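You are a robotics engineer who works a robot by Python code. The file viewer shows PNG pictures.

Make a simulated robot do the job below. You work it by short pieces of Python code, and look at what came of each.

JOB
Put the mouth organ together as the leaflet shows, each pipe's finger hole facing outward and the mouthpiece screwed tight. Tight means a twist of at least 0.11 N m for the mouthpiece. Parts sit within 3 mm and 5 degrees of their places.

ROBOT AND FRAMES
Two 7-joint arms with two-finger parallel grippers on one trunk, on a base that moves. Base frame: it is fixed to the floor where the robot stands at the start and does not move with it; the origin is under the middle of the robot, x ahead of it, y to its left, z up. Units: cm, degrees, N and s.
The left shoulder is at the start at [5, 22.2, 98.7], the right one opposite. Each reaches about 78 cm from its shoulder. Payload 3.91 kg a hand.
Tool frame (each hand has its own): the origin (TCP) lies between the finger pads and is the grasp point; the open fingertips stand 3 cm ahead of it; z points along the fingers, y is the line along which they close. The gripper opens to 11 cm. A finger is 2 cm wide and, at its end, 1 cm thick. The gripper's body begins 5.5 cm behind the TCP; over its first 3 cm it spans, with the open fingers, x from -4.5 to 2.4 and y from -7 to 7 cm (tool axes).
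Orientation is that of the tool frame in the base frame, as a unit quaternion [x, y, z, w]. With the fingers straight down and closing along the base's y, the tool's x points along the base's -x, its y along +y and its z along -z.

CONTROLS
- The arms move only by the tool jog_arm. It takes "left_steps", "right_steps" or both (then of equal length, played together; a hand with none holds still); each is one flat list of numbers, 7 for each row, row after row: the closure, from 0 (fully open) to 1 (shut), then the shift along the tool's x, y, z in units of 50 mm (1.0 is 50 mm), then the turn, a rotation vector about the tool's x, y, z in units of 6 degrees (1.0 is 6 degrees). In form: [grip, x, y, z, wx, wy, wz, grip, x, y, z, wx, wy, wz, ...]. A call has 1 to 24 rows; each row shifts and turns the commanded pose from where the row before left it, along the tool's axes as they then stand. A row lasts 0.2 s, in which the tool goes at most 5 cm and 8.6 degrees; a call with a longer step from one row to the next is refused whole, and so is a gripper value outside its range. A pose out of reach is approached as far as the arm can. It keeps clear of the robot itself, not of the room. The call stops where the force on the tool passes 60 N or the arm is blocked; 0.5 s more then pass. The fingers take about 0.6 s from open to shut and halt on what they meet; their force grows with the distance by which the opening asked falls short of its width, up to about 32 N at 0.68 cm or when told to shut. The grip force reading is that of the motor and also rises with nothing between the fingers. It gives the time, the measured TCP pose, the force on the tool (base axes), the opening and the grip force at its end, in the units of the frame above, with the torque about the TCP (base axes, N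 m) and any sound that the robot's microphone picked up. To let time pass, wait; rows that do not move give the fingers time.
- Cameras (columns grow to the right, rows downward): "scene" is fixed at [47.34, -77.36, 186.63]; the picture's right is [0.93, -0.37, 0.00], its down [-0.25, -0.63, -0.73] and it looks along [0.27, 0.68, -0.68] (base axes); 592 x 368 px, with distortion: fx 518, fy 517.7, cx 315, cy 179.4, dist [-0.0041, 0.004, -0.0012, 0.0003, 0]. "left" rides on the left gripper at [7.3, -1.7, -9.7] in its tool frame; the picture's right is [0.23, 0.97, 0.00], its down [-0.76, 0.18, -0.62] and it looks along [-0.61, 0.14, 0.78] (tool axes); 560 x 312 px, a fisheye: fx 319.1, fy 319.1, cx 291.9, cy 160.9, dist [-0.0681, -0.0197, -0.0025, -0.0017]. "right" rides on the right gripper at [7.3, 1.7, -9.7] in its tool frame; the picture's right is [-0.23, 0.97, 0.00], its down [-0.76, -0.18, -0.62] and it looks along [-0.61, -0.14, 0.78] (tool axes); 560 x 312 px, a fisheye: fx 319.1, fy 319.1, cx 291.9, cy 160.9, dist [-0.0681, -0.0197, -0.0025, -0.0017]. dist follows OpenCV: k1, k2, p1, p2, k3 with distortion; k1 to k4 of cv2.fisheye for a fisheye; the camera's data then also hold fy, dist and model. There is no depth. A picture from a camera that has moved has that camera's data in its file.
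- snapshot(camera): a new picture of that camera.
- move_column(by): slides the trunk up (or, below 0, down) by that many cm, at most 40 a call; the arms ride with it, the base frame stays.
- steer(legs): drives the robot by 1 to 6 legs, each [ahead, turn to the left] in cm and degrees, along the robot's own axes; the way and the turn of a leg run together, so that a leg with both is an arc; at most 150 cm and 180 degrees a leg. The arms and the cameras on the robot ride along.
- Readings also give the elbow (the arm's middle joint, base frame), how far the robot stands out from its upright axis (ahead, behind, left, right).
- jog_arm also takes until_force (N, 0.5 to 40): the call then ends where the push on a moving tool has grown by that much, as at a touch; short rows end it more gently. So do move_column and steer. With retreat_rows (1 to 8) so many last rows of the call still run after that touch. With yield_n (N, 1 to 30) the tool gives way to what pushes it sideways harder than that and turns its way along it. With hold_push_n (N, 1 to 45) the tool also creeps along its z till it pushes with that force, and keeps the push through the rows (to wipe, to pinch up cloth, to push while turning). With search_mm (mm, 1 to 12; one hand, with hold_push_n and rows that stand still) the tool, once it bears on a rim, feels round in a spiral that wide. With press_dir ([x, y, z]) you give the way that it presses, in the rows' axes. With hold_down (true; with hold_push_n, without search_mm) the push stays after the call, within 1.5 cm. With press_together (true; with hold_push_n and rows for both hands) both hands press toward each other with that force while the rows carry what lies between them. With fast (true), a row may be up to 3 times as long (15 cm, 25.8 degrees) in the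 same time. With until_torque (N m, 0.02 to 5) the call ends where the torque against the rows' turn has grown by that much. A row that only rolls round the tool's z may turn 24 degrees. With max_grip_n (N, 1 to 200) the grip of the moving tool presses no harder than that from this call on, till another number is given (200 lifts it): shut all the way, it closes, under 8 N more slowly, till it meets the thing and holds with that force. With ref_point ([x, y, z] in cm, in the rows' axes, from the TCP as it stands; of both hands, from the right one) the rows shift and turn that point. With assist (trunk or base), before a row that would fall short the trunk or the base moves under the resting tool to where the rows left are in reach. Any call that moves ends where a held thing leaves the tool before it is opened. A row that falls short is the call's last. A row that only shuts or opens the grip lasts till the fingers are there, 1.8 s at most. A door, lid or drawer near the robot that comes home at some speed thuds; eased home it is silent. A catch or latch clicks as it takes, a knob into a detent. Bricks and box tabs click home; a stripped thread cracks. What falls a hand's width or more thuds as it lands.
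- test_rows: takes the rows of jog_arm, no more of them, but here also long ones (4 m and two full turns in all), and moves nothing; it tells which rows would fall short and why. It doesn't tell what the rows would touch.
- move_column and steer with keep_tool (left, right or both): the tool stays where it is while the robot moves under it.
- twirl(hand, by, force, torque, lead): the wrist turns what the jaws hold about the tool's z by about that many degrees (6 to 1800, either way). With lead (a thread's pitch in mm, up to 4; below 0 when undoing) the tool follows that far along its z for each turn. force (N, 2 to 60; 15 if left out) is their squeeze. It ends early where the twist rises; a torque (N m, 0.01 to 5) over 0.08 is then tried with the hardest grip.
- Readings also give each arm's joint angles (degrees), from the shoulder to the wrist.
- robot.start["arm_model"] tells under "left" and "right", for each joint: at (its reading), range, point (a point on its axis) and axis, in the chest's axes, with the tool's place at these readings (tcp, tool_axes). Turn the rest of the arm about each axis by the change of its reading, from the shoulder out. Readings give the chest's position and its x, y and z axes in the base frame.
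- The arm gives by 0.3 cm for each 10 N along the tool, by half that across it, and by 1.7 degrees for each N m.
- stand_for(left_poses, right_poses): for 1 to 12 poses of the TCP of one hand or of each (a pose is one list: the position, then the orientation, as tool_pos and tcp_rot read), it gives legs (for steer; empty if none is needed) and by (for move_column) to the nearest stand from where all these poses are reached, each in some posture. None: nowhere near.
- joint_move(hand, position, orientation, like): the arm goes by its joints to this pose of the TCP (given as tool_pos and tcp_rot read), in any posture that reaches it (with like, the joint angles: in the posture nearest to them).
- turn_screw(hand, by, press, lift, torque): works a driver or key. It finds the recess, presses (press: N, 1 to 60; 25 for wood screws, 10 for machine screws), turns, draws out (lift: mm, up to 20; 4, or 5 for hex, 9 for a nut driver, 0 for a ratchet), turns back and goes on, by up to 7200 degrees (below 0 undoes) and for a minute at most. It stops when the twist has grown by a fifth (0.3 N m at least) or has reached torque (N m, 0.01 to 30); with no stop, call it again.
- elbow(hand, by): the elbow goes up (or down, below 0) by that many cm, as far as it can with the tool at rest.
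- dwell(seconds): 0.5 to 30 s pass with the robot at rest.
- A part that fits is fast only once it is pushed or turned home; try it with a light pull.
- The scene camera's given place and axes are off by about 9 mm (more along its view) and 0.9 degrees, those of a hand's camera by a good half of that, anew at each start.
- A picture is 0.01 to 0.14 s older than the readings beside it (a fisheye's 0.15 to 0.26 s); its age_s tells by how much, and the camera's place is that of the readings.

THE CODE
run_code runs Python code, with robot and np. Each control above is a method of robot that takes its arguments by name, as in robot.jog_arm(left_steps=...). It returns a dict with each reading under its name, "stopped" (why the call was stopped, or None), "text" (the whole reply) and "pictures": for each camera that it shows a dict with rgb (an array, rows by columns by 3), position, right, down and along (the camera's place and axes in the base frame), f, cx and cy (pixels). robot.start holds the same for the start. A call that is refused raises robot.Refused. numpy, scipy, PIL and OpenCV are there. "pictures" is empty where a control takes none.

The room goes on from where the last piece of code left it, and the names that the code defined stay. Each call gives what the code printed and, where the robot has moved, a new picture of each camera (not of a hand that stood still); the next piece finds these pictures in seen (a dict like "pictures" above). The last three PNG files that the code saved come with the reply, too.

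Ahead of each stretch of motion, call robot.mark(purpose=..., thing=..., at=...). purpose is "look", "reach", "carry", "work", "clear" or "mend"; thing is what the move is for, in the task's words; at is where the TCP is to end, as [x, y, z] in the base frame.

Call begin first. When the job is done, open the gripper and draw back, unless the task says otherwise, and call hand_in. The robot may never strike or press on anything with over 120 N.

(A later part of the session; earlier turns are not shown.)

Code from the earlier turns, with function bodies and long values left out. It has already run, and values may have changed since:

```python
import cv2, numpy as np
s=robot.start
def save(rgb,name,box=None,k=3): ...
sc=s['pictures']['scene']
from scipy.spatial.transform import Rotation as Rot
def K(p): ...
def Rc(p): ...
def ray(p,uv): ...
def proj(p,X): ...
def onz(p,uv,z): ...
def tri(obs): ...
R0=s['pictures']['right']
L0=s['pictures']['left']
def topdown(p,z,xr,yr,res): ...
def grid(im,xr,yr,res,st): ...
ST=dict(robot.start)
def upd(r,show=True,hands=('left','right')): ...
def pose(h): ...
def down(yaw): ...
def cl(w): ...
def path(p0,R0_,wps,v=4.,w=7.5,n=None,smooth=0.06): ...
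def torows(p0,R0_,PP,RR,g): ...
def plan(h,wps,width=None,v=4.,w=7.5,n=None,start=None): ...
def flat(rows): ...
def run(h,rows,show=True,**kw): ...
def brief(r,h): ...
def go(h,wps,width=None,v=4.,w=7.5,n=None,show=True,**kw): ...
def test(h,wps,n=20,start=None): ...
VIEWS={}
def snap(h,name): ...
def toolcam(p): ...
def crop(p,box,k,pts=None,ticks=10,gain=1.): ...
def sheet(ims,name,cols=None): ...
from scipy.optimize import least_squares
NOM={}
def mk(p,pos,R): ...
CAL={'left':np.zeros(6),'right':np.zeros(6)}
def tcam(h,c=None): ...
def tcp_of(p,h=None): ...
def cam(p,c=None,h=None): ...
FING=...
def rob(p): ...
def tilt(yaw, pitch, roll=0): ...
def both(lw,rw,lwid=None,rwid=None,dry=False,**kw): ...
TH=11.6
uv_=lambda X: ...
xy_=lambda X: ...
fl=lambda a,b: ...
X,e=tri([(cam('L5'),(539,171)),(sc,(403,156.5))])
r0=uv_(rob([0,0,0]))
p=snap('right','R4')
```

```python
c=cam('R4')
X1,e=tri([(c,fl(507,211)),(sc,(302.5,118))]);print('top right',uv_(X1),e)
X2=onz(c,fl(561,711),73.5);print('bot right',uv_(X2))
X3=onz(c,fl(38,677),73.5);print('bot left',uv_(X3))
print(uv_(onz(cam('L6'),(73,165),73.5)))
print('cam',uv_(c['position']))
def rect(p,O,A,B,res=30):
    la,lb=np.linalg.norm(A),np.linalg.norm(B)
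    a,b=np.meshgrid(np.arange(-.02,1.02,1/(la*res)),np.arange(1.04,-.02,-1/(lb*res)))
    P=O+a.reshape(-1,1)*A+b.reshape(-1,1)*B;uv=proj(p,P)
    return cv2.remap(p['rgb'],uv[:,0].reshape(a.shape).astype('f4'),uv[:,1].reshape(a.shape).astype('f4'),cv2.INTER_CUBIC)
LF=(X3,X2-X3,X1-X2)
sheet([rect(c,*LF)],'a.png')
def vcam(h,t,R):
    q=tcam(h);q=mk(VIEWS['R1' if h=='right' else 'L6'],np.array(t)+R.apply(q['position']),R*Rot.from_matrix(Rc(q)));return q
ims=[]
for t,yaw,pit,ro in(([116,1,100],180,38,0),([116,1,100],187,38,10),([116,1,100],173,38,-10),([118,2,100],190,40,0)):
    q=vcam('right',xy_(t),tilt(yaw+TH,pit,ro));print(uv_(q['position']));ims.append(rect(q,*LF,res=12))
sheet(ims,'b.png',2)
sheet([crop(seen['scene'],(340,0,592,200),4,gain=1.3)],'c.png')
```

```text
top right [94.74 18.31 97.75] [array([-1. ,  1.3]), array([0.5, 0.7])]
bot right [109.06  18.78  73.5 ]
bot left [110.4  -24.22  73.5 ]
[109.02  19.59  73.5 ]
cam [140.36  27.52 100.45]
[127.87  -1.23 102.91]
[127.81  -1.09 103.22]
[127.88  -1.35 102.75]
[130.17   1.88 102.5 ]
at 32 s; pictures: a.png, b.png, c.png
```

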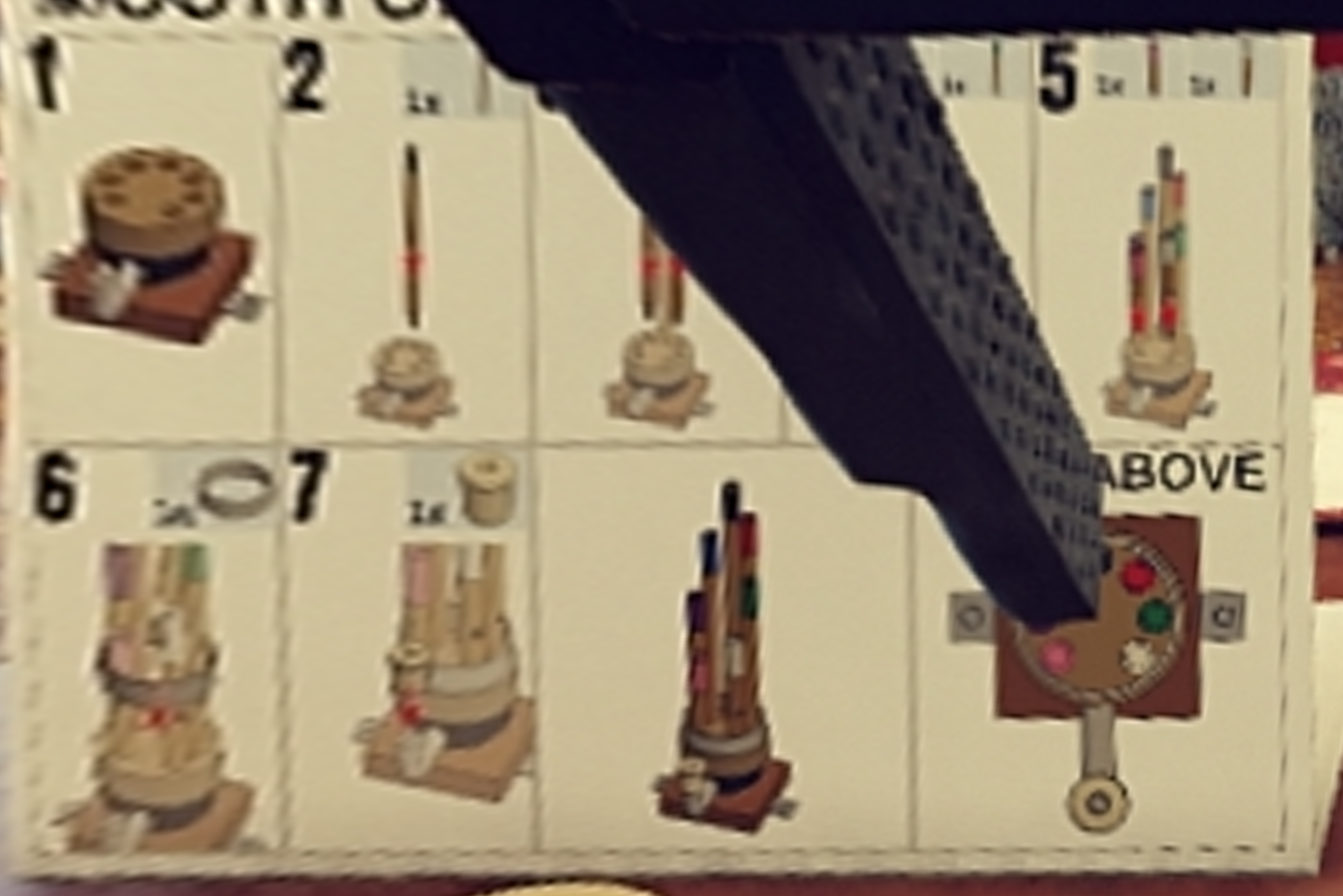

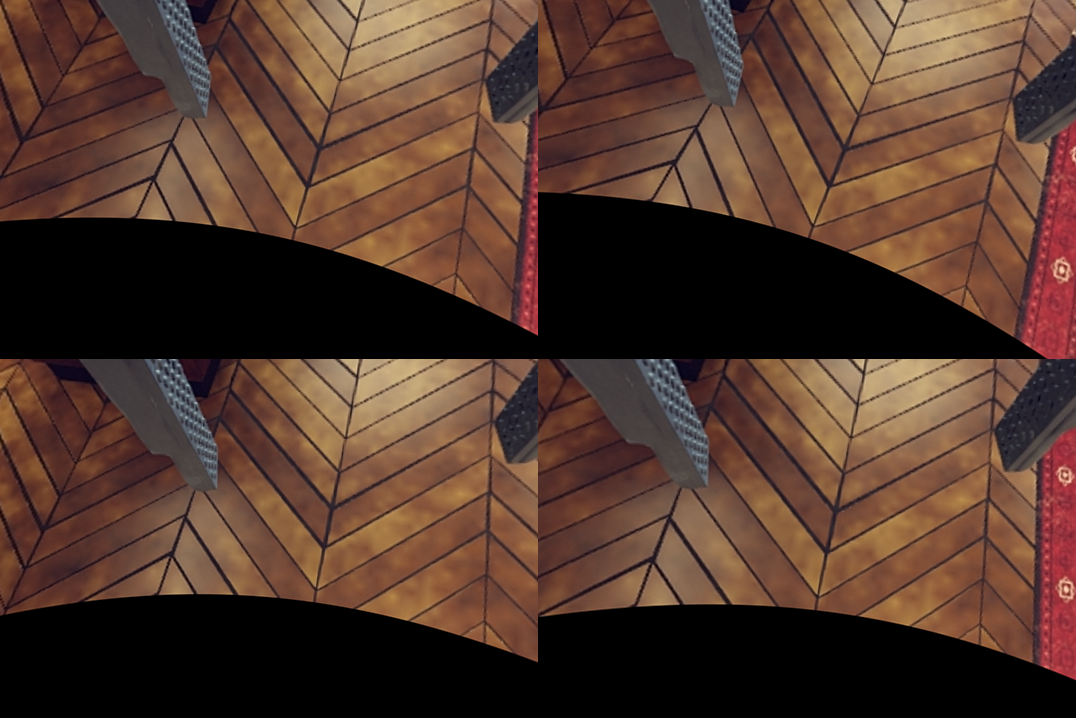

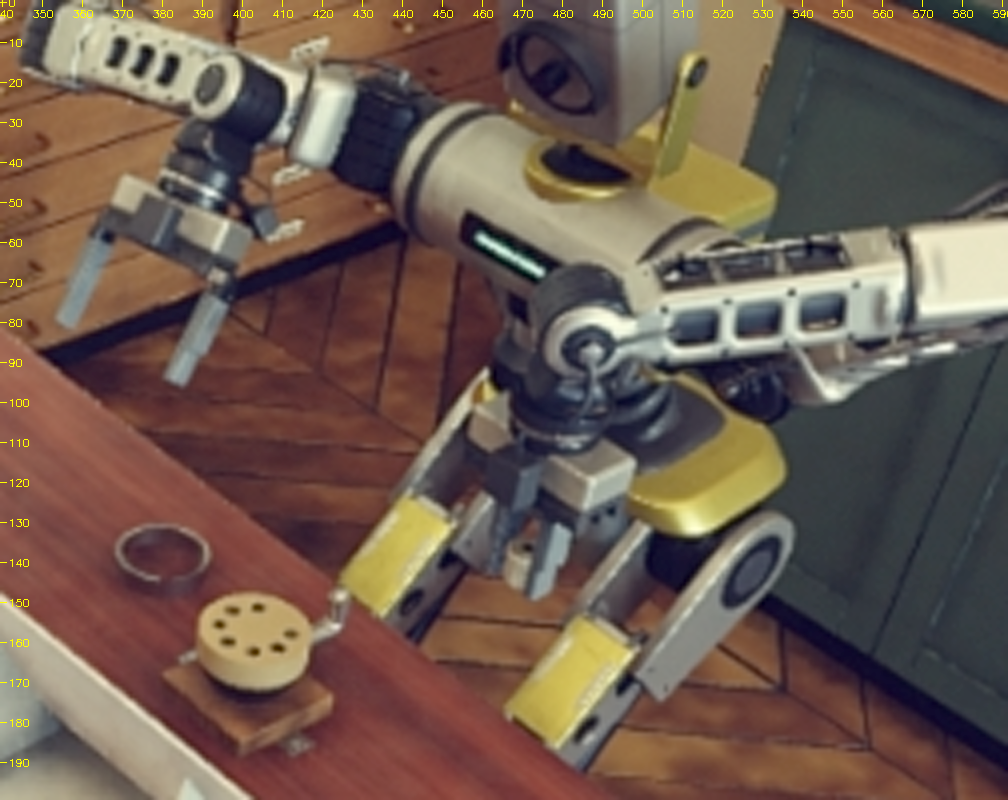

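```python
ims=[]
for t,yaw,pit,ro in(([126,4,97],180,24,0),([126,6,97],190,24,0),([124,4,98],180,22,-5),([126,8,98],185,24,-8)):
    q=vcam('right',xy_(t),tilt(yaw+TH,pit,ro));print(uv_(q['position']),proj(q,xy_([123,4.8,80.5])));ims.append(rect(q,*LF,res=12)//2+rect(cam('R4'),*LF,res=12)//2)
sheet(ims,'b.png',2)
```

```text
[136.81   1.77 102.7 ] [265.14   1.02]
[137.03   5.68 102.7 ] [283.26  -1.48]
[134.76   2.44 104.01] [266.39 -19.27]
[137.08   7.81 103.6 ] [316.98  -7.95]
at 32 s; pictures: b.png
```

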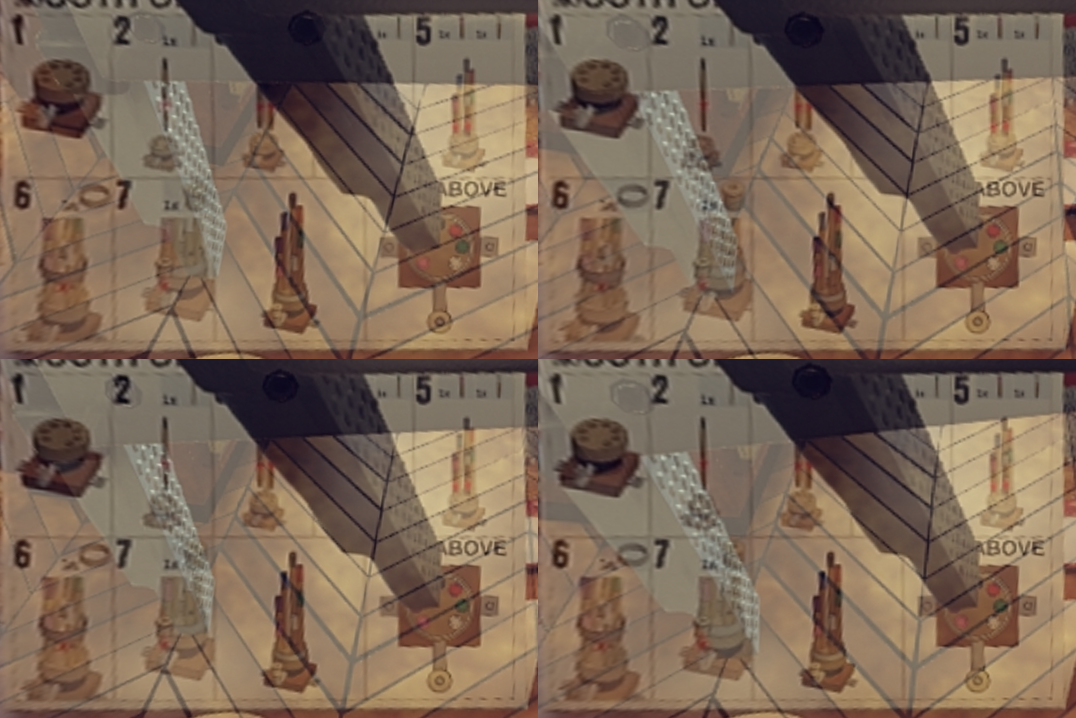

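```python
T=lambda u,v,z:xy_([u,v,z])
lw=[(T(136,-21,95),None)];rw=[(T(127,7,98),tilt(184+TH,40))]
r=both(lw,rw,dry=True)
if 'every row' in r['text']:
    robot.mark(purpose='look',thing='leaflet',at=list(rw[-1][0]))
    both(lw,rw)
    snap('left','L7');p=snap('right','R5');save(p['rgb'][::-1,::-1],'a.png',None,2.5)
    sheet([rect(cam('R5'),LF[0],LF[1],LF[2]*1.08)],'b.png')
```

```text
every row is in reach
time: 34.1
left_tool_pos: [137.56, 6.99, 95.07]
left_tcp_rot: [0.995, 0.1, 0.003, 0.001]
left_ft_force: [-0.2, -0.3, -0.4]
left_ft_torque: [0.02, 0.03, 0.02]
left_grip_width: 2.66
left_grip_force: 18.8
left_joint angles: [-5.2, 118.4, 17.7, 111.2, 120.4, -90.1, 26.5]
left_elbow: [165.81, 1.28, 113.16]
right_tool_pos: [122.87, 32.35, 97.98]
right_tcp_rot: [0.932, 0.126, -0.338, 0.044]
right_ft_force: [0.4, 0.8, -0.3]
right_ft_torque: [0.02, -0.01, 0.02]
right_grip_width: 10.99
right_grip_force: 0.0
right_joint angles: [111.5, 0.9, -84.1, 94.8, -108.0, 94.6, -90.9]
right_elbow: [127.63, 63.51, 109.86]
left joints allow a turn about the tool's z of: [200.0, -160.0]
right joints allow a turn about the tool's z of: [270.0, -80.0]
trunk travel left (down, up): [-22.9, 25.3]
robot x, y, heading: [163.42, 50.31, -168.1]
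stands out: [46.8, 29.3, 55.4, 29.3]
chest position: [163.91, 49.87, 98.76]
chest axes: [[-0.9789, -0.2045, -0.0001], [0.2045, -0.9789, 0.0001], [-0.0001, 0.0001, 1.0]]
at 34 s; pictures: scene, right, left, a.png, b.png
```

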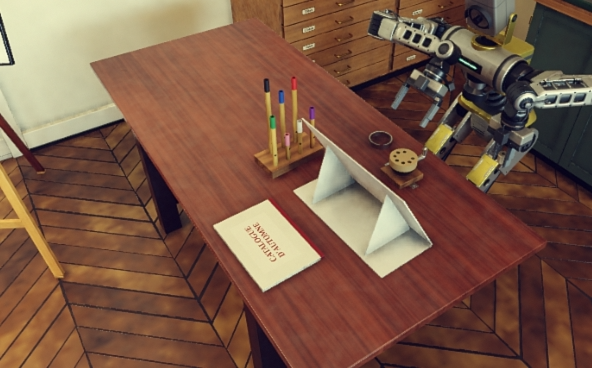

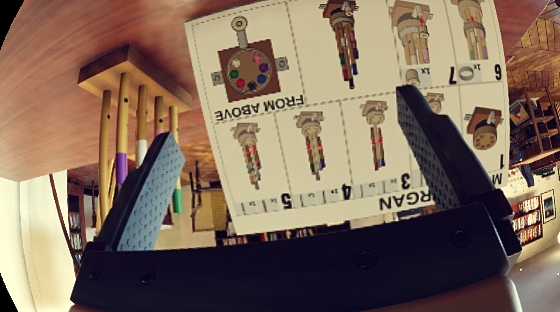

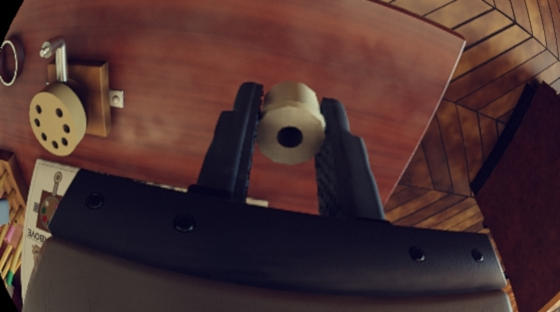

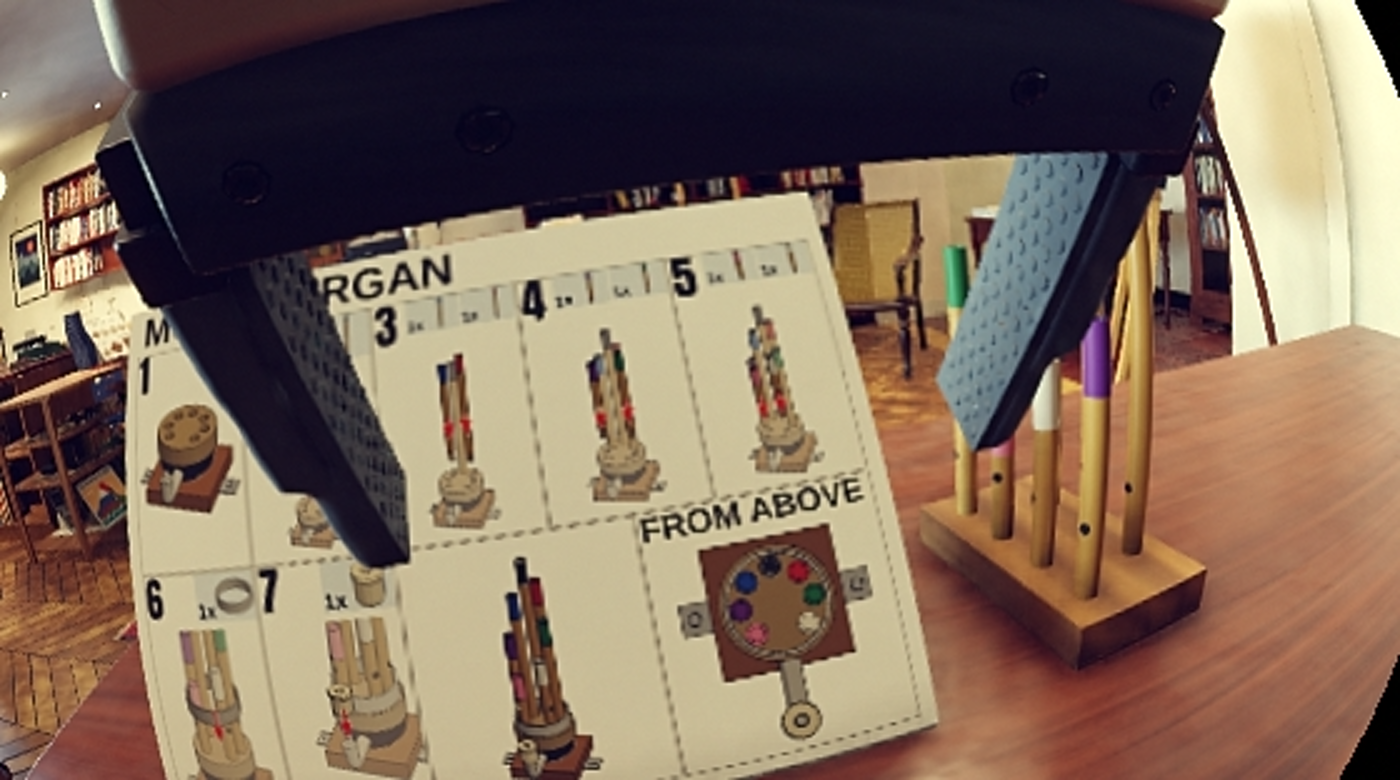

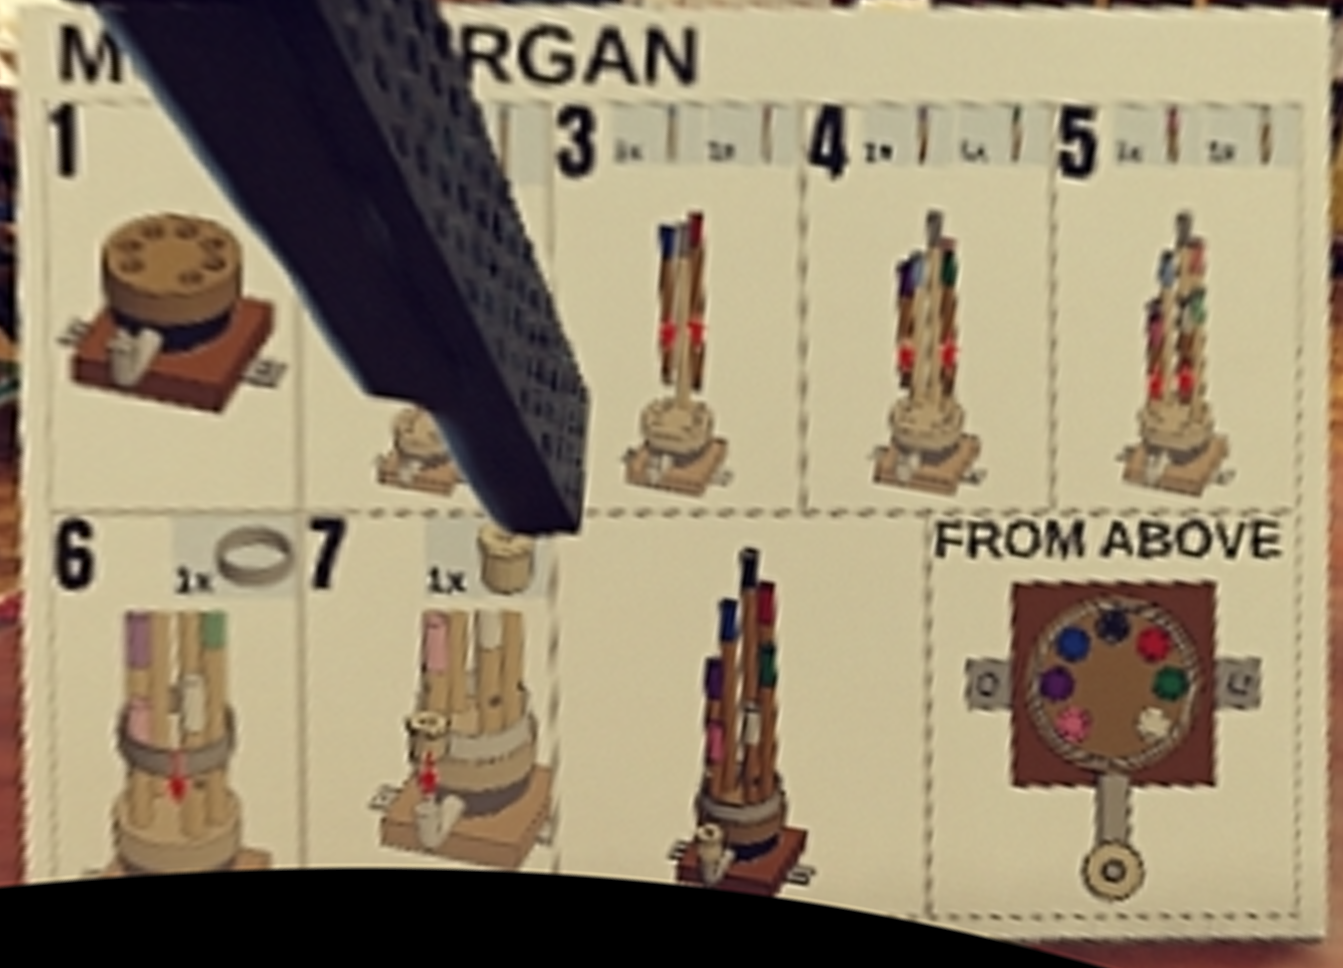

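```python
def avgsnap(h,name,n=6):
    a=[snap(h,name)['rgb'].astype(float) for i in range(n)];VIEWS[name]['rgb']=np.mean(a,0).round().astype('u1');print('noise',np.std(a,0).mean());return VIEWS[name]
avgsnap('scene','S2');avgsnap('right','R5')
sheet([crop(VIEWS['R4'],(175,25,305,255),4,gain=1.3),crop(VIEWS['R5'],(70,30,200,260),4,gain=1.3)],'a.png')
sheet([crop(VIEWS['L6'],(10,10,210,175),6,gain=1.3)],'b.png')
sheet([crop(VIEWS['S2'],(245,65,330,185),8,gain=1.2)],'c.png')
```

```text
noise 0.666805186060364
noise 4.075536315395354
at 34 s; pictures: a.png, b.png, c.png
```

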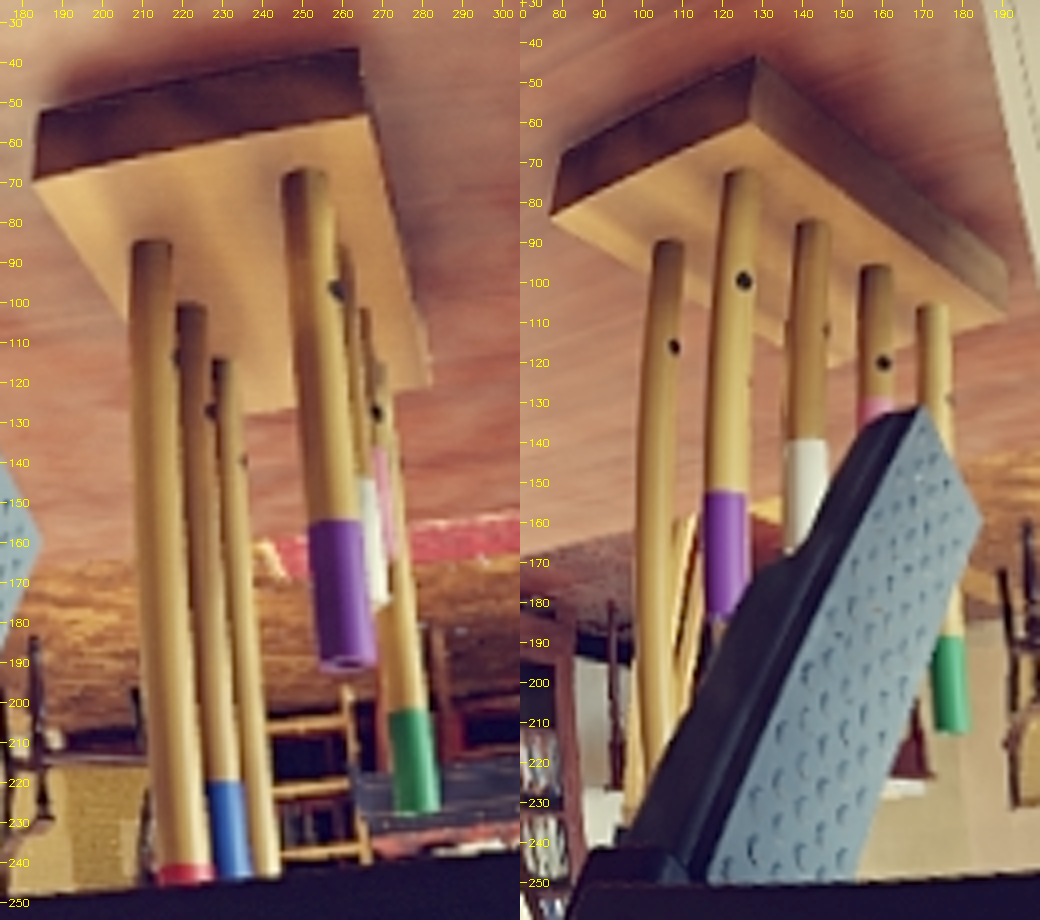

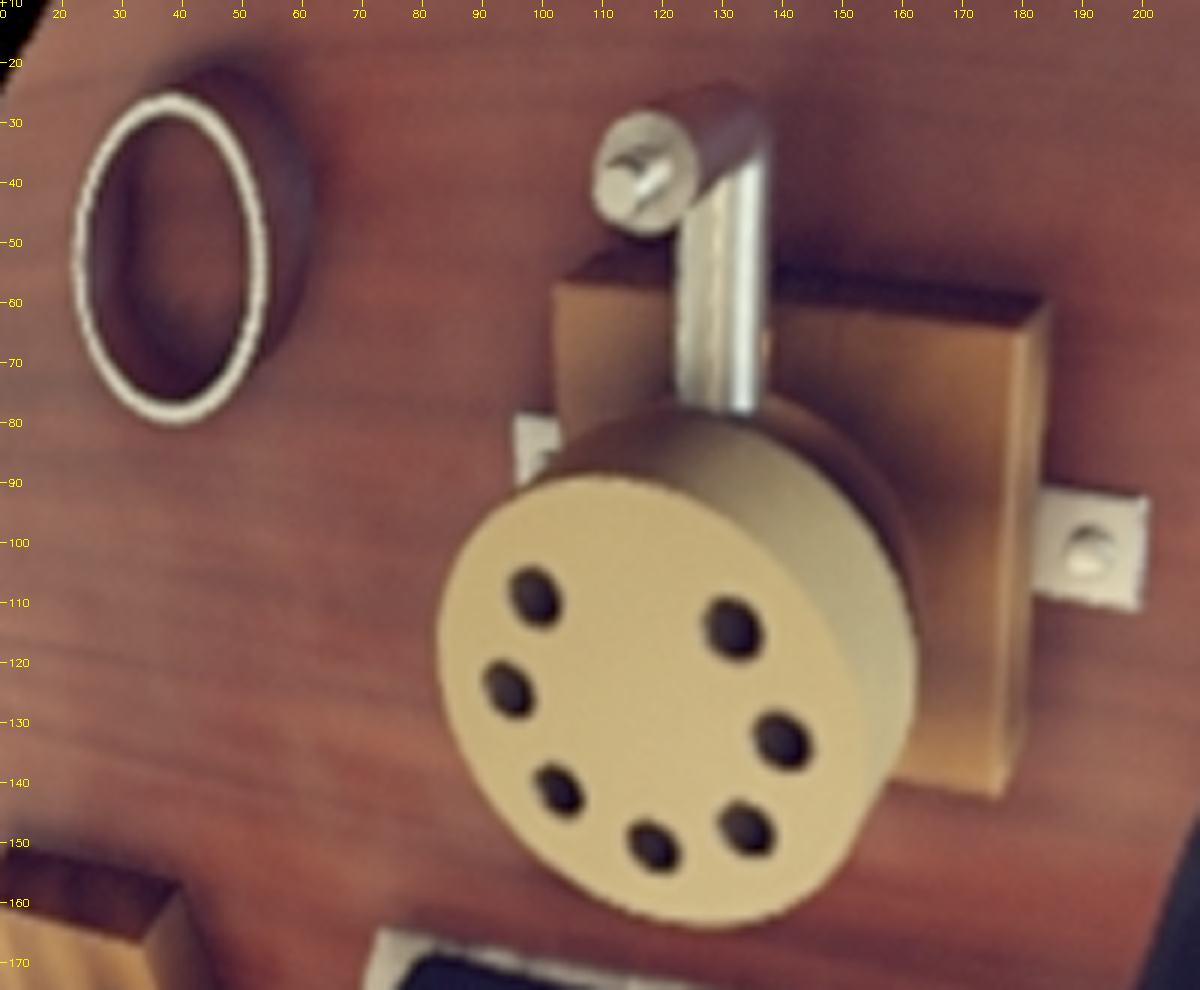

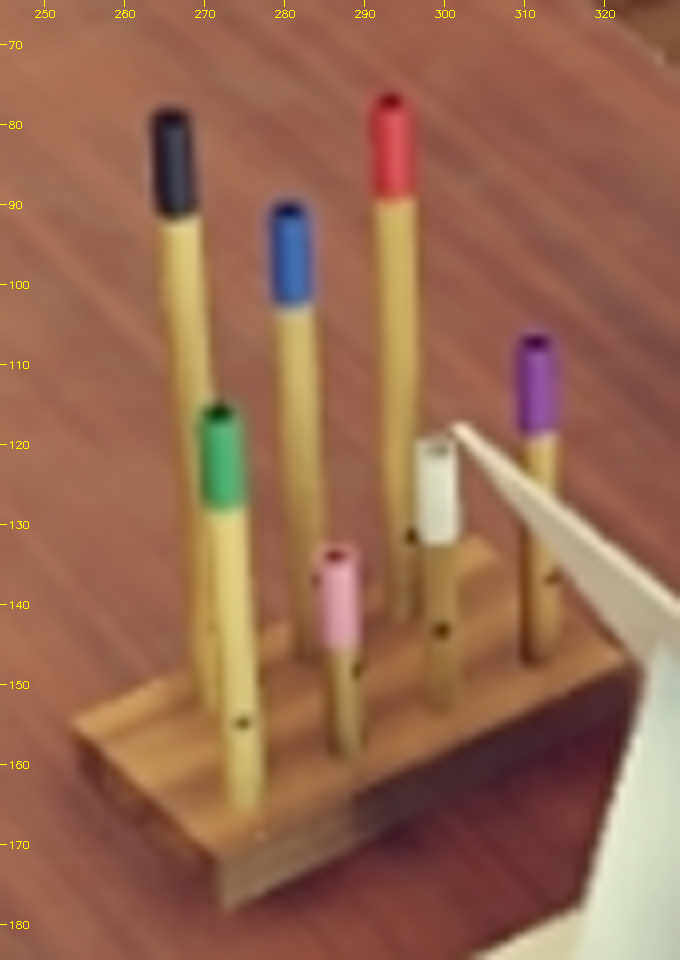

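```python
def blob(p,uv,rad=4,it=3):
    g=p['rgb'].astype(float)[...,:2].mean(2);u,v=uv
    for _ in range(it):
        x0,y0=int(round(u)),int(round(v));k=int(np.ceil(rad))+1
        ys,xs=np.mgrid[max(0,y0-k):min(g.shape[0],y0+k+1),max(0,x0-k):min(g.shape[1],x0+k+1)]
        m=np.hypot(xs-u,ys-v)<=rad;G=g[ys,xs];hi=np.percentile(G[m],85);lo=G[m].min()
        w=np.clip((hi-G)/(hi-lo+1e-6)-.2,0,.6)*m;u,v=(w*xs).sum()/w.sum(),(w*ys).sum()/w.sum()
    return np.array([u,v])
ORDER=['white','green','red','black','blue','purple','pink'];ANG={n:45*(i+1) for i,n in enumerate(ORDER)}
OBS=[]
def add(view,name,uv,sig=.5):
    global OBS
    OBS=[o for o in OBS if (o[0],o[1])!=(view,name)]+[(view,name,np.array(uv,float),sig)]
for n,uv in zip(ORDER,[(99,109),(94.6,124.5),(103,141.5),(118.6,150.6),(134,147.8),(140,133),(131.7,114.4)]): add('L6','s_'+n,blob(VIEWS['L6'],uv,8),.2)
for n,uv in zip(ORDER,[(526.3,179.6),(530.2,186),(539.3,183.2),(548.4,173.6),(552.6,161.8),(549.6,154.6),(540.6,156.8)]): add('L5','s_'+n,blob(VIEWS['L5'],uv,4.2),.3)
for n,uv in zip(ORDER,[(404,151.4),(397.7,152.2),(394.3,155.6),(396.6,160),(402.8,162.4),(409,161.4),(412.2,157.9)]): add('S2','s_'+n,blob(VIEWS['S2'],uv,2.6),.2)
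for n in ORDER:
    X=onz(cam('L6'),[o[2] for o in OBS if o[:2]==('L6','s_'+n)][0],80.8);add('L7','s_'+n,blob(VIEWS['L7'],proj(cam('L7'),X),6,6),.2)
for v,d in dict(R4=dict(t_purple=(259.8,189.5),b_purple=(258,154.7),t_green=(278.7,227.7),b_green=(277,201.7),b_blue=(230.8,219.7),b_red=(220,240.5),f_purple=(258.4,96.8),f_pink=(268.7,127.5),f_red=(218.7,113.5),f_blue=(227.2,127.2),f_black=(235.2,139.6),A=(266.3,53),B=(182.5,69.7),C=(282.5,120.7),A0=(264,36),B0=(184,52.5)),
 R5=dict(b_purple=(120.7,152.3),t_green=(177.6,212.3),b_green=(176.3,188.2),b_white=(141,139.3),b_pink=(158.3,128.8),f_purple=(125.3,99.4),f_pink=(160.3,120),f_red=(108.1,116),f_white=(146.2,112),f_green=(177,129),A=(127.7,59.7),B=(77,83),C=(191,108.5),A0=(128.7,43.3),B0=(79.5,67.3)),
 L5=dict(f_purple=(509.6,271.3),f_pink=(532.5,266.7),f_white=(522.8,268.5),f_green=(543.6,263.5),stub=(500.3,155.3),screw=(533.3,105)),
 L6=dict(A=(33.5,166.5),stub=(117.2,38.4),screw=(191,101.3)),
 S2=dict(t_black=(265.7,79.3),t_blue=(280.5,90.6),t_red=(293.2,77),t_green=(271.8,116),t_pink=(286.4,133.7),t_white=(299,120.5),t_purple=(311.3,107.2),f_green=(274.7,154.7),f_pink=(289.2,148.2),f_white=(299.7,143.2),f_purple=(313.5,136.7),f_red=(295.9,131.5),f_blue=(284,137),f_black=(271,142.7),C=(271.7,171.5),B=(303.5,131.5),LT=(301.5,117.5))).items():
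    for n,uv in d.items(): add(v,n,uv,.3 if n[:2] in('f_','t_') else .5)
add('R5','LT',fl(807,193),1.)
print([(n,proj(cam('R4'),onz(cam('L6'),[o[2] for o in OBS if o[:2]==('L6','s_'+n)][0],80.8)).round(1)) for n in ORDER])
sheet([crop(VIEWS['R4'],(445,0,545,45),8),crop(VIEWS['L7'],(0,30,135,165),6,[o[2] for o in OBS if o[0]=='L7'])],'a.png')
```

```text
[('white', array([481.6, -16.9])), ('green', array([468.6,  -5.8])), ('red', array([468. ,   7.7])), ('black', array([478.6,  14.9])), ('blue', array([494. ,  13.1])), ('purple', array([505.5,   3.8])), ('pink', array([507.5,  -8.6]))]
at 34 s; pictures: a.png
```

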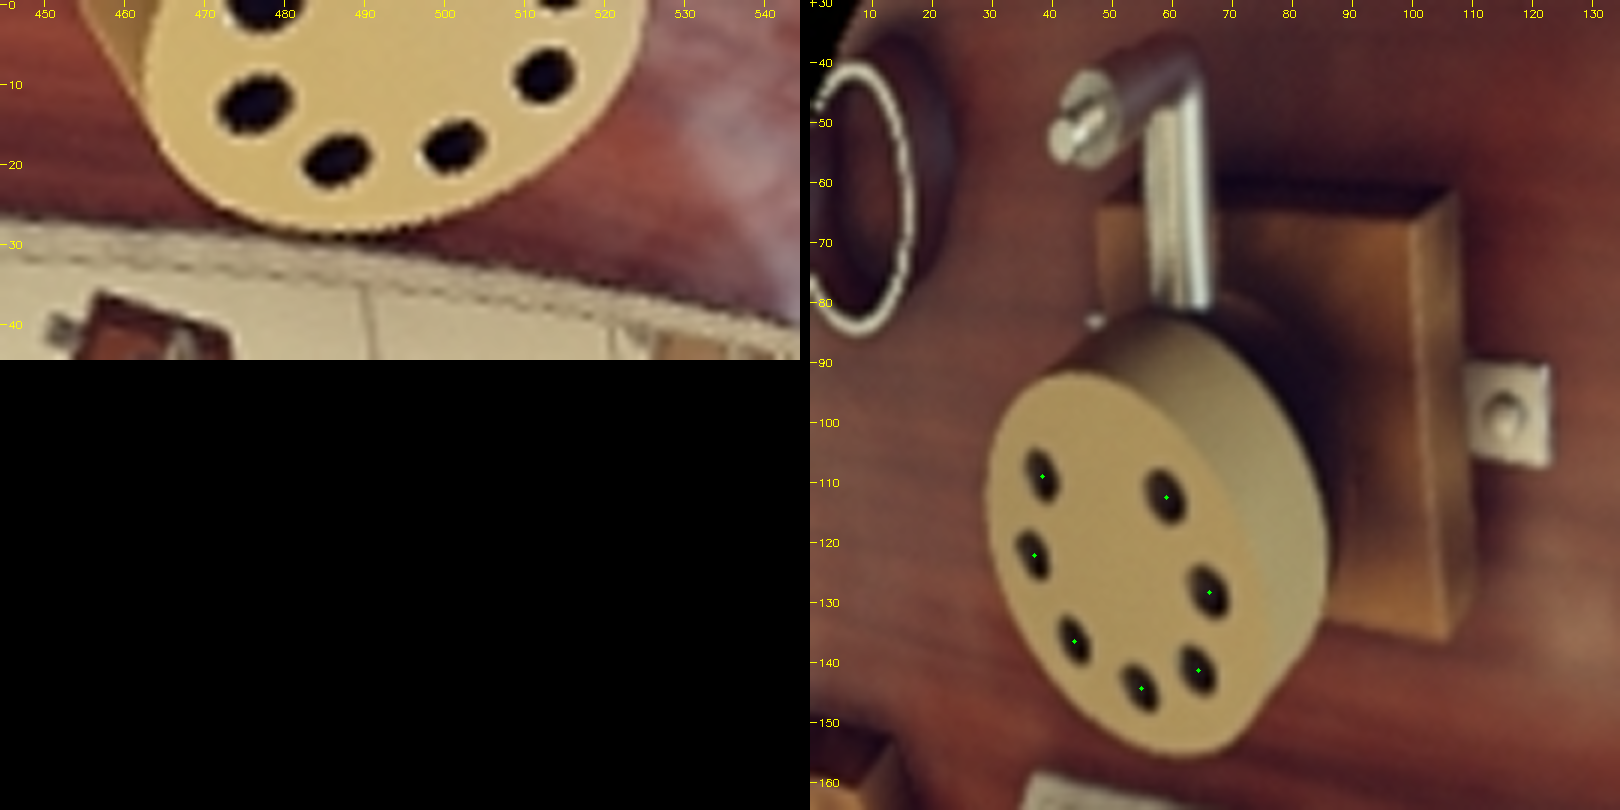

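```python
for n,uv in dict(red=(476.3,12.4),black=(486.4,19.5),blue=(501.2,17.8),purple=(512.4,8.8)).items(): add('R4','s_'+n,blob(VIEWS['R4'],uv,6.5),.2)
add('L7','stub',(46.4,49.5));add('L7','screw',(115.4,98.7))
PAR={};PRI={}
def par(k,v,sig=None,mean=None):
    if k not in PAR:
        PAR[k]=np.array(v,float).ravel()
        if sig is not None: PRI[k]=(np.array(v if mean is None else mean,float).ravel(),np.array(sig,float))
par('left',CAL['left'],[.3]*6,[0]*6);par('right',CAL['right'],[.3]*6,[0]*6);par('scene',[0]*6,[.7]*3+[.6]*3)
par('chest',[123,4.8,80.8,2.4,0,45],[9,9,9,1,20,3]);par('pipe',[.6,79.5,3.5],[.03,5,2])
for n,(u,v,z) in dict(green=(89,29,96),pink=(94,29,85),white=(99,29,88),purple=(104,29,91),black=(89,34,103),blue=(94,34,97),red=(99,34,100)).items(): par(n,[u,v,z,-80],[9,9,9,60])
par('fing',[1,3,0],[.04,.04,.04])
def dirv(a): return np.array([np.cos(np.radians(a)),np.sin(np.radians(a)),0])
def sock(n,P=PAR):
    c=P['chest'];a=c[4]+180+(ANG[n]-180)/45*c[5];return c[:3]+c[3]*dirv(a),a
def point(n,P=PAR):
    if n in P: return P[n]
    k,c=n.split('_')
    if k=='s': return sock(c,P)[0]
    q=P[c]
    if k=='t': return q[:3]
    if k=='b': return q[:3]-[0,0,P['pipe'][2]]
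    if k=='f': return np.r_[q[:2],P['pipe'][1]]+P['pipe'][0]*dirv(q[3])
def vc(v,P=PAR):
    p=VIEWS[v]
    if v[0]=='S':
        c=P['scene'];return mk(p,p['position']+c[:3],Rot.from_rotvec(np.radians(c[3:]))*Rot.from_matrix(Rc(p)))
    q=cam(p,P[p['hand']]);d=P.get('v'+v)
    return q if d is None else mk(q,q['position']+d[:3],Rot.from_rotvec(np.radians(d[3:]))*Rot.from_matrix(Rc(q)))
EXTRA=[]
def ba(show=True):
    views=sorted({o[0] for o in OBS})
    for v in views:
        if v[0]!='S': par('v'+v,[0]*6,[.04]*3+[.08]*3)
    for n in {o[1] for o in OBS}:
        if '_' not in n and n not in PAR: par(n,uv_(tri([(vc(o[0]),o[2]) for o in OBS if o[1]==n])[0]))
    keys=list(PAR);ix=np.cumsum([0]+[len(PAR[k]) for k in keys])
    un=lambda x:{k:x[ix[i]:ix[i+1]] for i,k in enumerate(keys)}
    byv={v:[o for o in OBS if o[0]==v] for v in views}
    def rv(v,P): return proj(vc(v,P),xy_(np.array([point(o[1],P) for o in byv[v]])))-np.array([o[2] for o in byv[v]])
    def rf(h,P):
        X=np.array([a for a,b in FING[h]],float);X[:,0]*=P['fing'][0];X[:,2]*=P['fing'][1]/3;X[:,1]+=np.sign(X[:,1])*P['fing'][2]
        return proj(tcam(h,P[h]),X)-np.array([b for a,b in FING[h]])
    def f(x):
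        P=un(x);r=[(rv(v,P)/np.array([o[3] for o in byv[v]])[:,None]).ravel() for v in views]
        r+=[rf(h,P).ravel()/.6 for h in FING]+[(P[k]-m)/s_ for k,(m,s_) in PRI.items()]+[e(P) for e in EXTRA]
        return np.concatenate(r)
    o=least_squares(f,np.concatenate([PAR[k] for k in keys]),loss='soft_l1',f_scale=2,max_nfev=40)
    PAR.update(un(o.x.copy()));CAL['left']=PAR['left'];CAL['right']=PAR['right']
    sd=un(np.sqrt(np.diag(np.linalg.pinv(o.jac.T@o.jac))))
    if show:
        print('cost',o.cost,len(o.fun))
        for k in keys:
            if k[0]!='v': print(k,PAR[k],'+-',sd[k])
        for v in views:
            e=rv(v,PAR);print(v,'rms %.2f'%np.sqrt((e**2).mean()),PAR.get('v'+v),[(o_[1],x.round(1).tolist()) for o_,x in zip(byv[v],e) if np.abs(x).max()>2.5*o_[3]])
        for h in FING: print(h,rf(h,PAR).ravel())
ba()
```

```text
cost 50.25820890152474 294
left [-0.13  0.22 -0.34  0.15 -0.24 -0.05] +- [0.05 0.03 0.07 0.09 0.14 0.1 ]
right [ 0.27  0.61 -0.04  0.3   0.34 -0.56] +- [0.06 0.05 0.07 0.14 0.17 0.11]
scene [-0.43 -0.16 -0.06  0.67 -0.24 -0.28] +- [0.6  0.5  0.53 0.18 0.17 0.19]
chest [123.82   4.75  81.58   2.82  -0.46  44.98] +- [0.08 0.06 0.09 0.01 0.17 0.1 ]
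pipe [ 0.67 81.17  4.14] +- [0.03 0.12 0.04]
green [  90.79   29.34   95.77 -106.94] +- [ 0.19  0.11  0.12 10.63]
pink [ 95.86  29.71  86.67 -62.03] +- [0.17 0.11 0.14 8.18]
white [ 100.8    29.99   89.73 -121.45] +- [ 0.17  0.11  0.13 10.54]
purple [105.81  30.36  92.76 -73.66] +- [0.15 0.09 0.09 6.97]
black [ 92.88  35.54 104.69 -94.7 ] +- [ 0.21  0.13  0.16 12.64]
blue [ 97.68  35.65  98.88 -51.19] +- [0.19 0.12 0.12 9.48]
red [102.85  36.13 101.95 -90.9 ] +- [ 0.19  0.11  0.11 10.73]
fing [0.97 2.99 0.05] +- [0.01 0.04 0.02]
A [108.82  28.08  76.6 ] +- [0.18 0.1  0.15]
screw [123.69  -1.35  73.92] +- [0.16 0.1  0.21]
stub [133.04   4.78  80.7 ] +- [0.1  0.09 0.15]
LT [ 94.56  18.35 100.23] +- [0.23 0.15 0.16]
B [108.13  39.13  76.61] +- [0.18 0.14 0.16]
A0 [108.98  28.17  73.87] +- [0.2  0.11 0.18]
C [88.09 26.82 76.63] +- [0.22 0.14 0.17]
B0 [108.28  39.07  73.82] +- [0.25 0.17 0.22]
L5 rms 0.18 [-0.   -0.    0.   -0.02  0.   -0.05] []
L6 rms 0.17 [-0.   -0.03 -0.02 -0.04 -0.01  0.1 ] []
L7 rms 0.07 [-0.02  0.02  0.03  0.08  0.09  0.  ] []
R4 rms 0.29 [0.01 0.   0.02 0.1  0.07 0.04] [('t_purple', [0.9, 0.0])]
R5 rms 0.26 [ 0.02  0.01 -0.03 -0.02 -0.09 -0.02] []
S2 rms 0.16 None []
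left [-0.22 -0.48  0.35 -0.32 -0.21  0.16  0.11  0.51  0.05 -0.22 -0.03  0.2  -0.04 -0.04]
right [-0.36 -0.3   0.71 -0.22 -0.21  0.56  0.09  0.12]
at 34 s; pictures: none, as the robot has not moved
```

```python
sheet([crop(VIEWS['S2'],(400,0,560,205),6,gain=1.5)],'a.png')
def P7(t,R): return [float(x) for x in np.r_[t,R.as_quat()]]
r=robot.stand_for(right_poses=[P7(T(90.8,29.3,97.3),down(198+TH)),P7(T(90.8,29.3,103),down(198+TH)),P7(T(123.8,7.6,102),down(35+TH))]);print(r['text'])
c=vc('S2')
print('edge',uv_(onz(c,[(547,241),(254,18)],73.7)), uv_(onz(vc('L6'),(522,64),73.7)),uv_(onz(vc('L7'),(465,41),73.7)))
print(uv_(ST['chest position']))
```

```text
legs: [[0.0, -45.0], [10.61, 0.0], [0.0, 105.0]]
by: 10.0
edge [[140.22 -40.26  73.7 ]
 [140.19 134.76  73.7 ]] [140.21 -40.32  73.7 ] [140.24 -40.28  73.7 ]
[170.59  15.89  98.76]
at 34 s; pictures: scene, a.png
```

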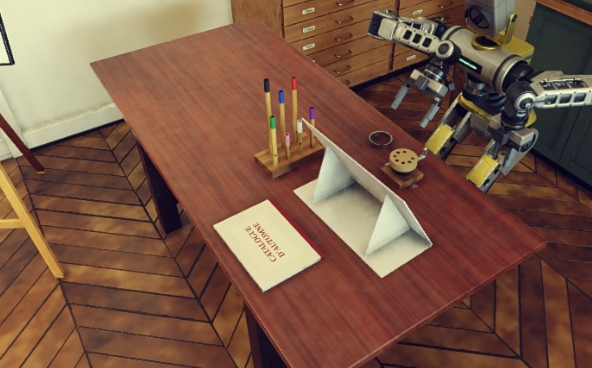

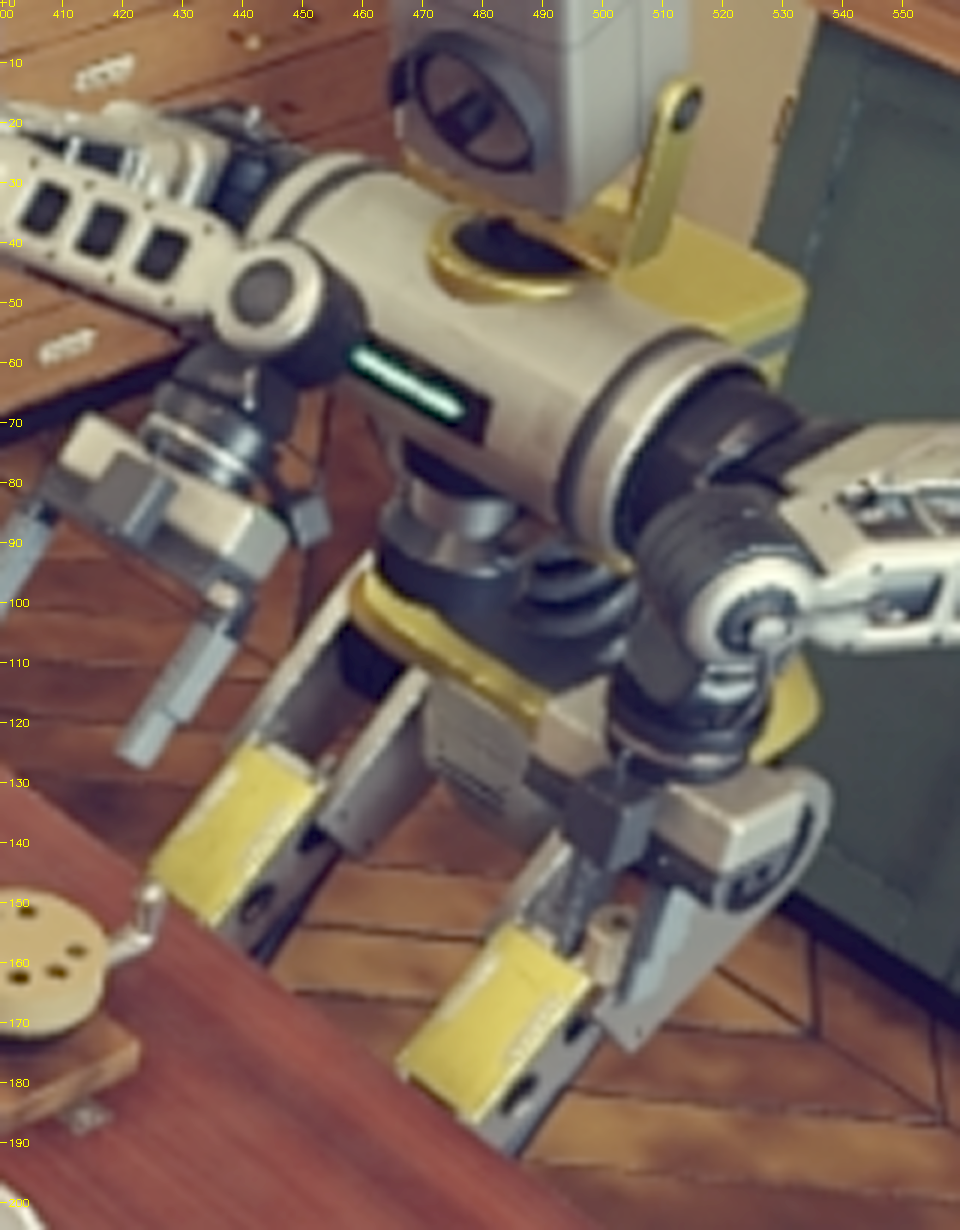

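```python
ch=np.array(ST['chest position']);Rb=Rot.from_matrix(np.array(ST['chest axes']).T);ch0=ch*[1,1,0]
def sym(ul,ur):
    f=lambda x:np.r_[proj(c,ch0+Rb.apply(x))-ul,proj(c,ch0+Rb.apply(x*[1,-1,1]))-ur]
    o=least_squares(f,[5,10,60]);return o.x,o.fun
for n,(a,b) in dict(up_out=((498.5,162),(441,123.5)),up_in=((485,153.5),(454,131)),lo_out=((479,186.5),(425,144)),lo_in=((466,177),(436,154)),pelvis=((509,127),(460,96))).items(): print(n,sym(a,b))
def onlat(uv,y):
    d=Rb.inv().apply(ray(c,uv));o=Rb.inv().apply(c['position']-ch0);return o+d*(y-o[1])/d[1]
print('led',onlat((467.5,63),0),'plate mid',onlat((479,112),0),'grill',onlat((478,130),0),'lidar',onlat((470,88),0),'hip',onlat((527,141),20),onlat((527,141),22))
AM=robot.start['arm_model']
def rod(a,t):
    Kx=np.array([[0,-a[2],a[1]],[a[2],0,-a[0]],[-a[1],a[0],0]]);return np.eye(3)+np.sin(t)*Kx+(1-np.cos(t))*Kx@Kx
AMn={h:{k:np.array(v,float) for k,v in AM[h].items()} for h in AM}
def fk(h,q):
    m=AMn[h];R=np.eye(3);t=np.zeros(3);pts=[];ax=[]
    for i in range(7):
        a=m['axis'][i]/np.linalg.norm(m['axis'][i]);pts.append(R@m['point'][i]+t);ax.append(R@a)
        Q=rod(a,np.radians(q[i]-m['at'][i]));t=t+R@(m['point'][i]-Q@m['point'][i]);R=R@Q
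    return R@m['tcp']+t,R@m['tool_axes'].T,np.array(pts),np.array(ax)
for h in('left','right'):
    t,R,pts,ax=fk(h,ST[h+'_joint angles']);print(ch+Rb.apply(t),ST[h+'_tool_pos'],np.degrees((Rb*Rot.from_matrix(R)*pose(h)[1].inv()).magnitude()))
for j4 in(2,10,20,30,40):
    t,R,pts,ax=fk('right',[90,20,0,j4,0,0,0]);print(j4,np.linalg.norm(pts[5]-pts[1]))
```

```text
up_out (array([ 0.23, 15.19, 60.23]), array([-0.3 ,  0.44,  0.33, -0.48]))
up_in (array([-0.2 ,  8.43, 59.97]), array([ 0.23, -0.34, -0.25,  0.35]))
lo_out (array([ 7.98, 15.27, 52.23]), array([ 0.45, -0.6 , -0.49,  0.65]))
lo_in (array([ 7.92,  8.42, 51.74]), array([ 0.1 , -0.13, -0.11,  0.14]))
pelvis (array([-4.26, 12.38, 73.22]), array([ 0.05, -0.07, -0.05,  0.08]))
led [11.44  0.   98.67] plate mid [-1.62  0.   73.74] grill [-3.92  0.   64.32] lidar [ 7.05  0.   87.36] hip [-5.89 20.   70.91] [-2.26 22.   73.77]
[137.53   6.9   95.13] [137.56, 6.99, 95.07] 0.1433070561347975
[122.88  32.36  98.07] [122.87, 32.35, 97.98] 0.12949044165310591
2 58.61791821420783
10 58.683977976800705
20 58.36470323986696
30 57.60135751309528
40 56.399755164024356
at 34 s; pictures: none, as the robot has not moved
```

```python
def boxpts(x,y,z,d=.4):
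    g=[np.linspace(a,b,max(2,int(abs(b-a)/d)+1)) for a,b in(x,y,z)]
    P=np.stack(np.meshgrid(*g,indexing='ij'),-1);m=np.zeros(P.shape[:3],int)
    m[[0,-1]]+=1;m[:,[0,-1]]+=1;m[:,:,[0,-1]]+=1
    return P[m>=1],P[m>=2]
def handpts(h,w,edges=False):
    e=int(edges);F=[];B=[]
    for s_ in(-1,1):
        F+=[boxpts((-1,1),(s_*w/2,s_*(w/2+1)),(.6,3),.2)[e],boxpts((-1,1),(s_*w/2,s_*(w/2+1.6)),(-5.5,.6),.3)[e]]
    B+=[boxpts((-2.4,2.4),(-7,7),(-9.8,-5.5),.5)[e],boxpts((-4.5,-2.4),(-2.2,2.2),(-9.5,-5.5),.5)[e]]
    a=np.radians(np.arange(0,360,10))
    for z in np.arange(-23,-9.7,4.3 if edges else 1): B.append(np.c_[3.9*np.cos(a),3.9*np.sin(a),np.full(36,z)])
    B.append(NOM[h][0]+NOM[h][1].apply(boxpts((-1.7,1.7),(-1.7,1.7),(-3,.2),.5)[e]))
    B.append(np.linspace(NOM[h][0]+[.5,0,-2],[3,0,-14],10))
    return np.vstack(F),np.vstack(B)
ims=[]
for h,box in(('right',(385,25,470,135)),('left',(470,70,555,180))):
    t,R=pose(h);P=t+R.apply(np.vstack(handpts(h,ST[h+'_grip_width'],True)));ims.append(crop(VIEWS['S2'],box,8,proj(vc('S2'),P),gain=1.4))
sheet(ims,'a.png')
t,R=np.array(s['right_tool_pos']),Rot.from_quat(s['right_tcp_rot']);P=t+R.apply(np.vstack(handpts('right',11,True)))
t,R=np.array(s['left_tool_pos']),Rot.from_quat(s['left_tcp_rot']);P2=t+R.apply(np.vstack(handpts('left',11,True)))
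sheet([crop(sc,(110,195,210,325),7,proj(vc('S2'),P),gain=1.5),crop(sc,(0,60,90,180),7,proj(vc('S2'),P2),gain=1.5)],'b.png')
```

```text
at 34 s; pictures: a.png, b.png
```

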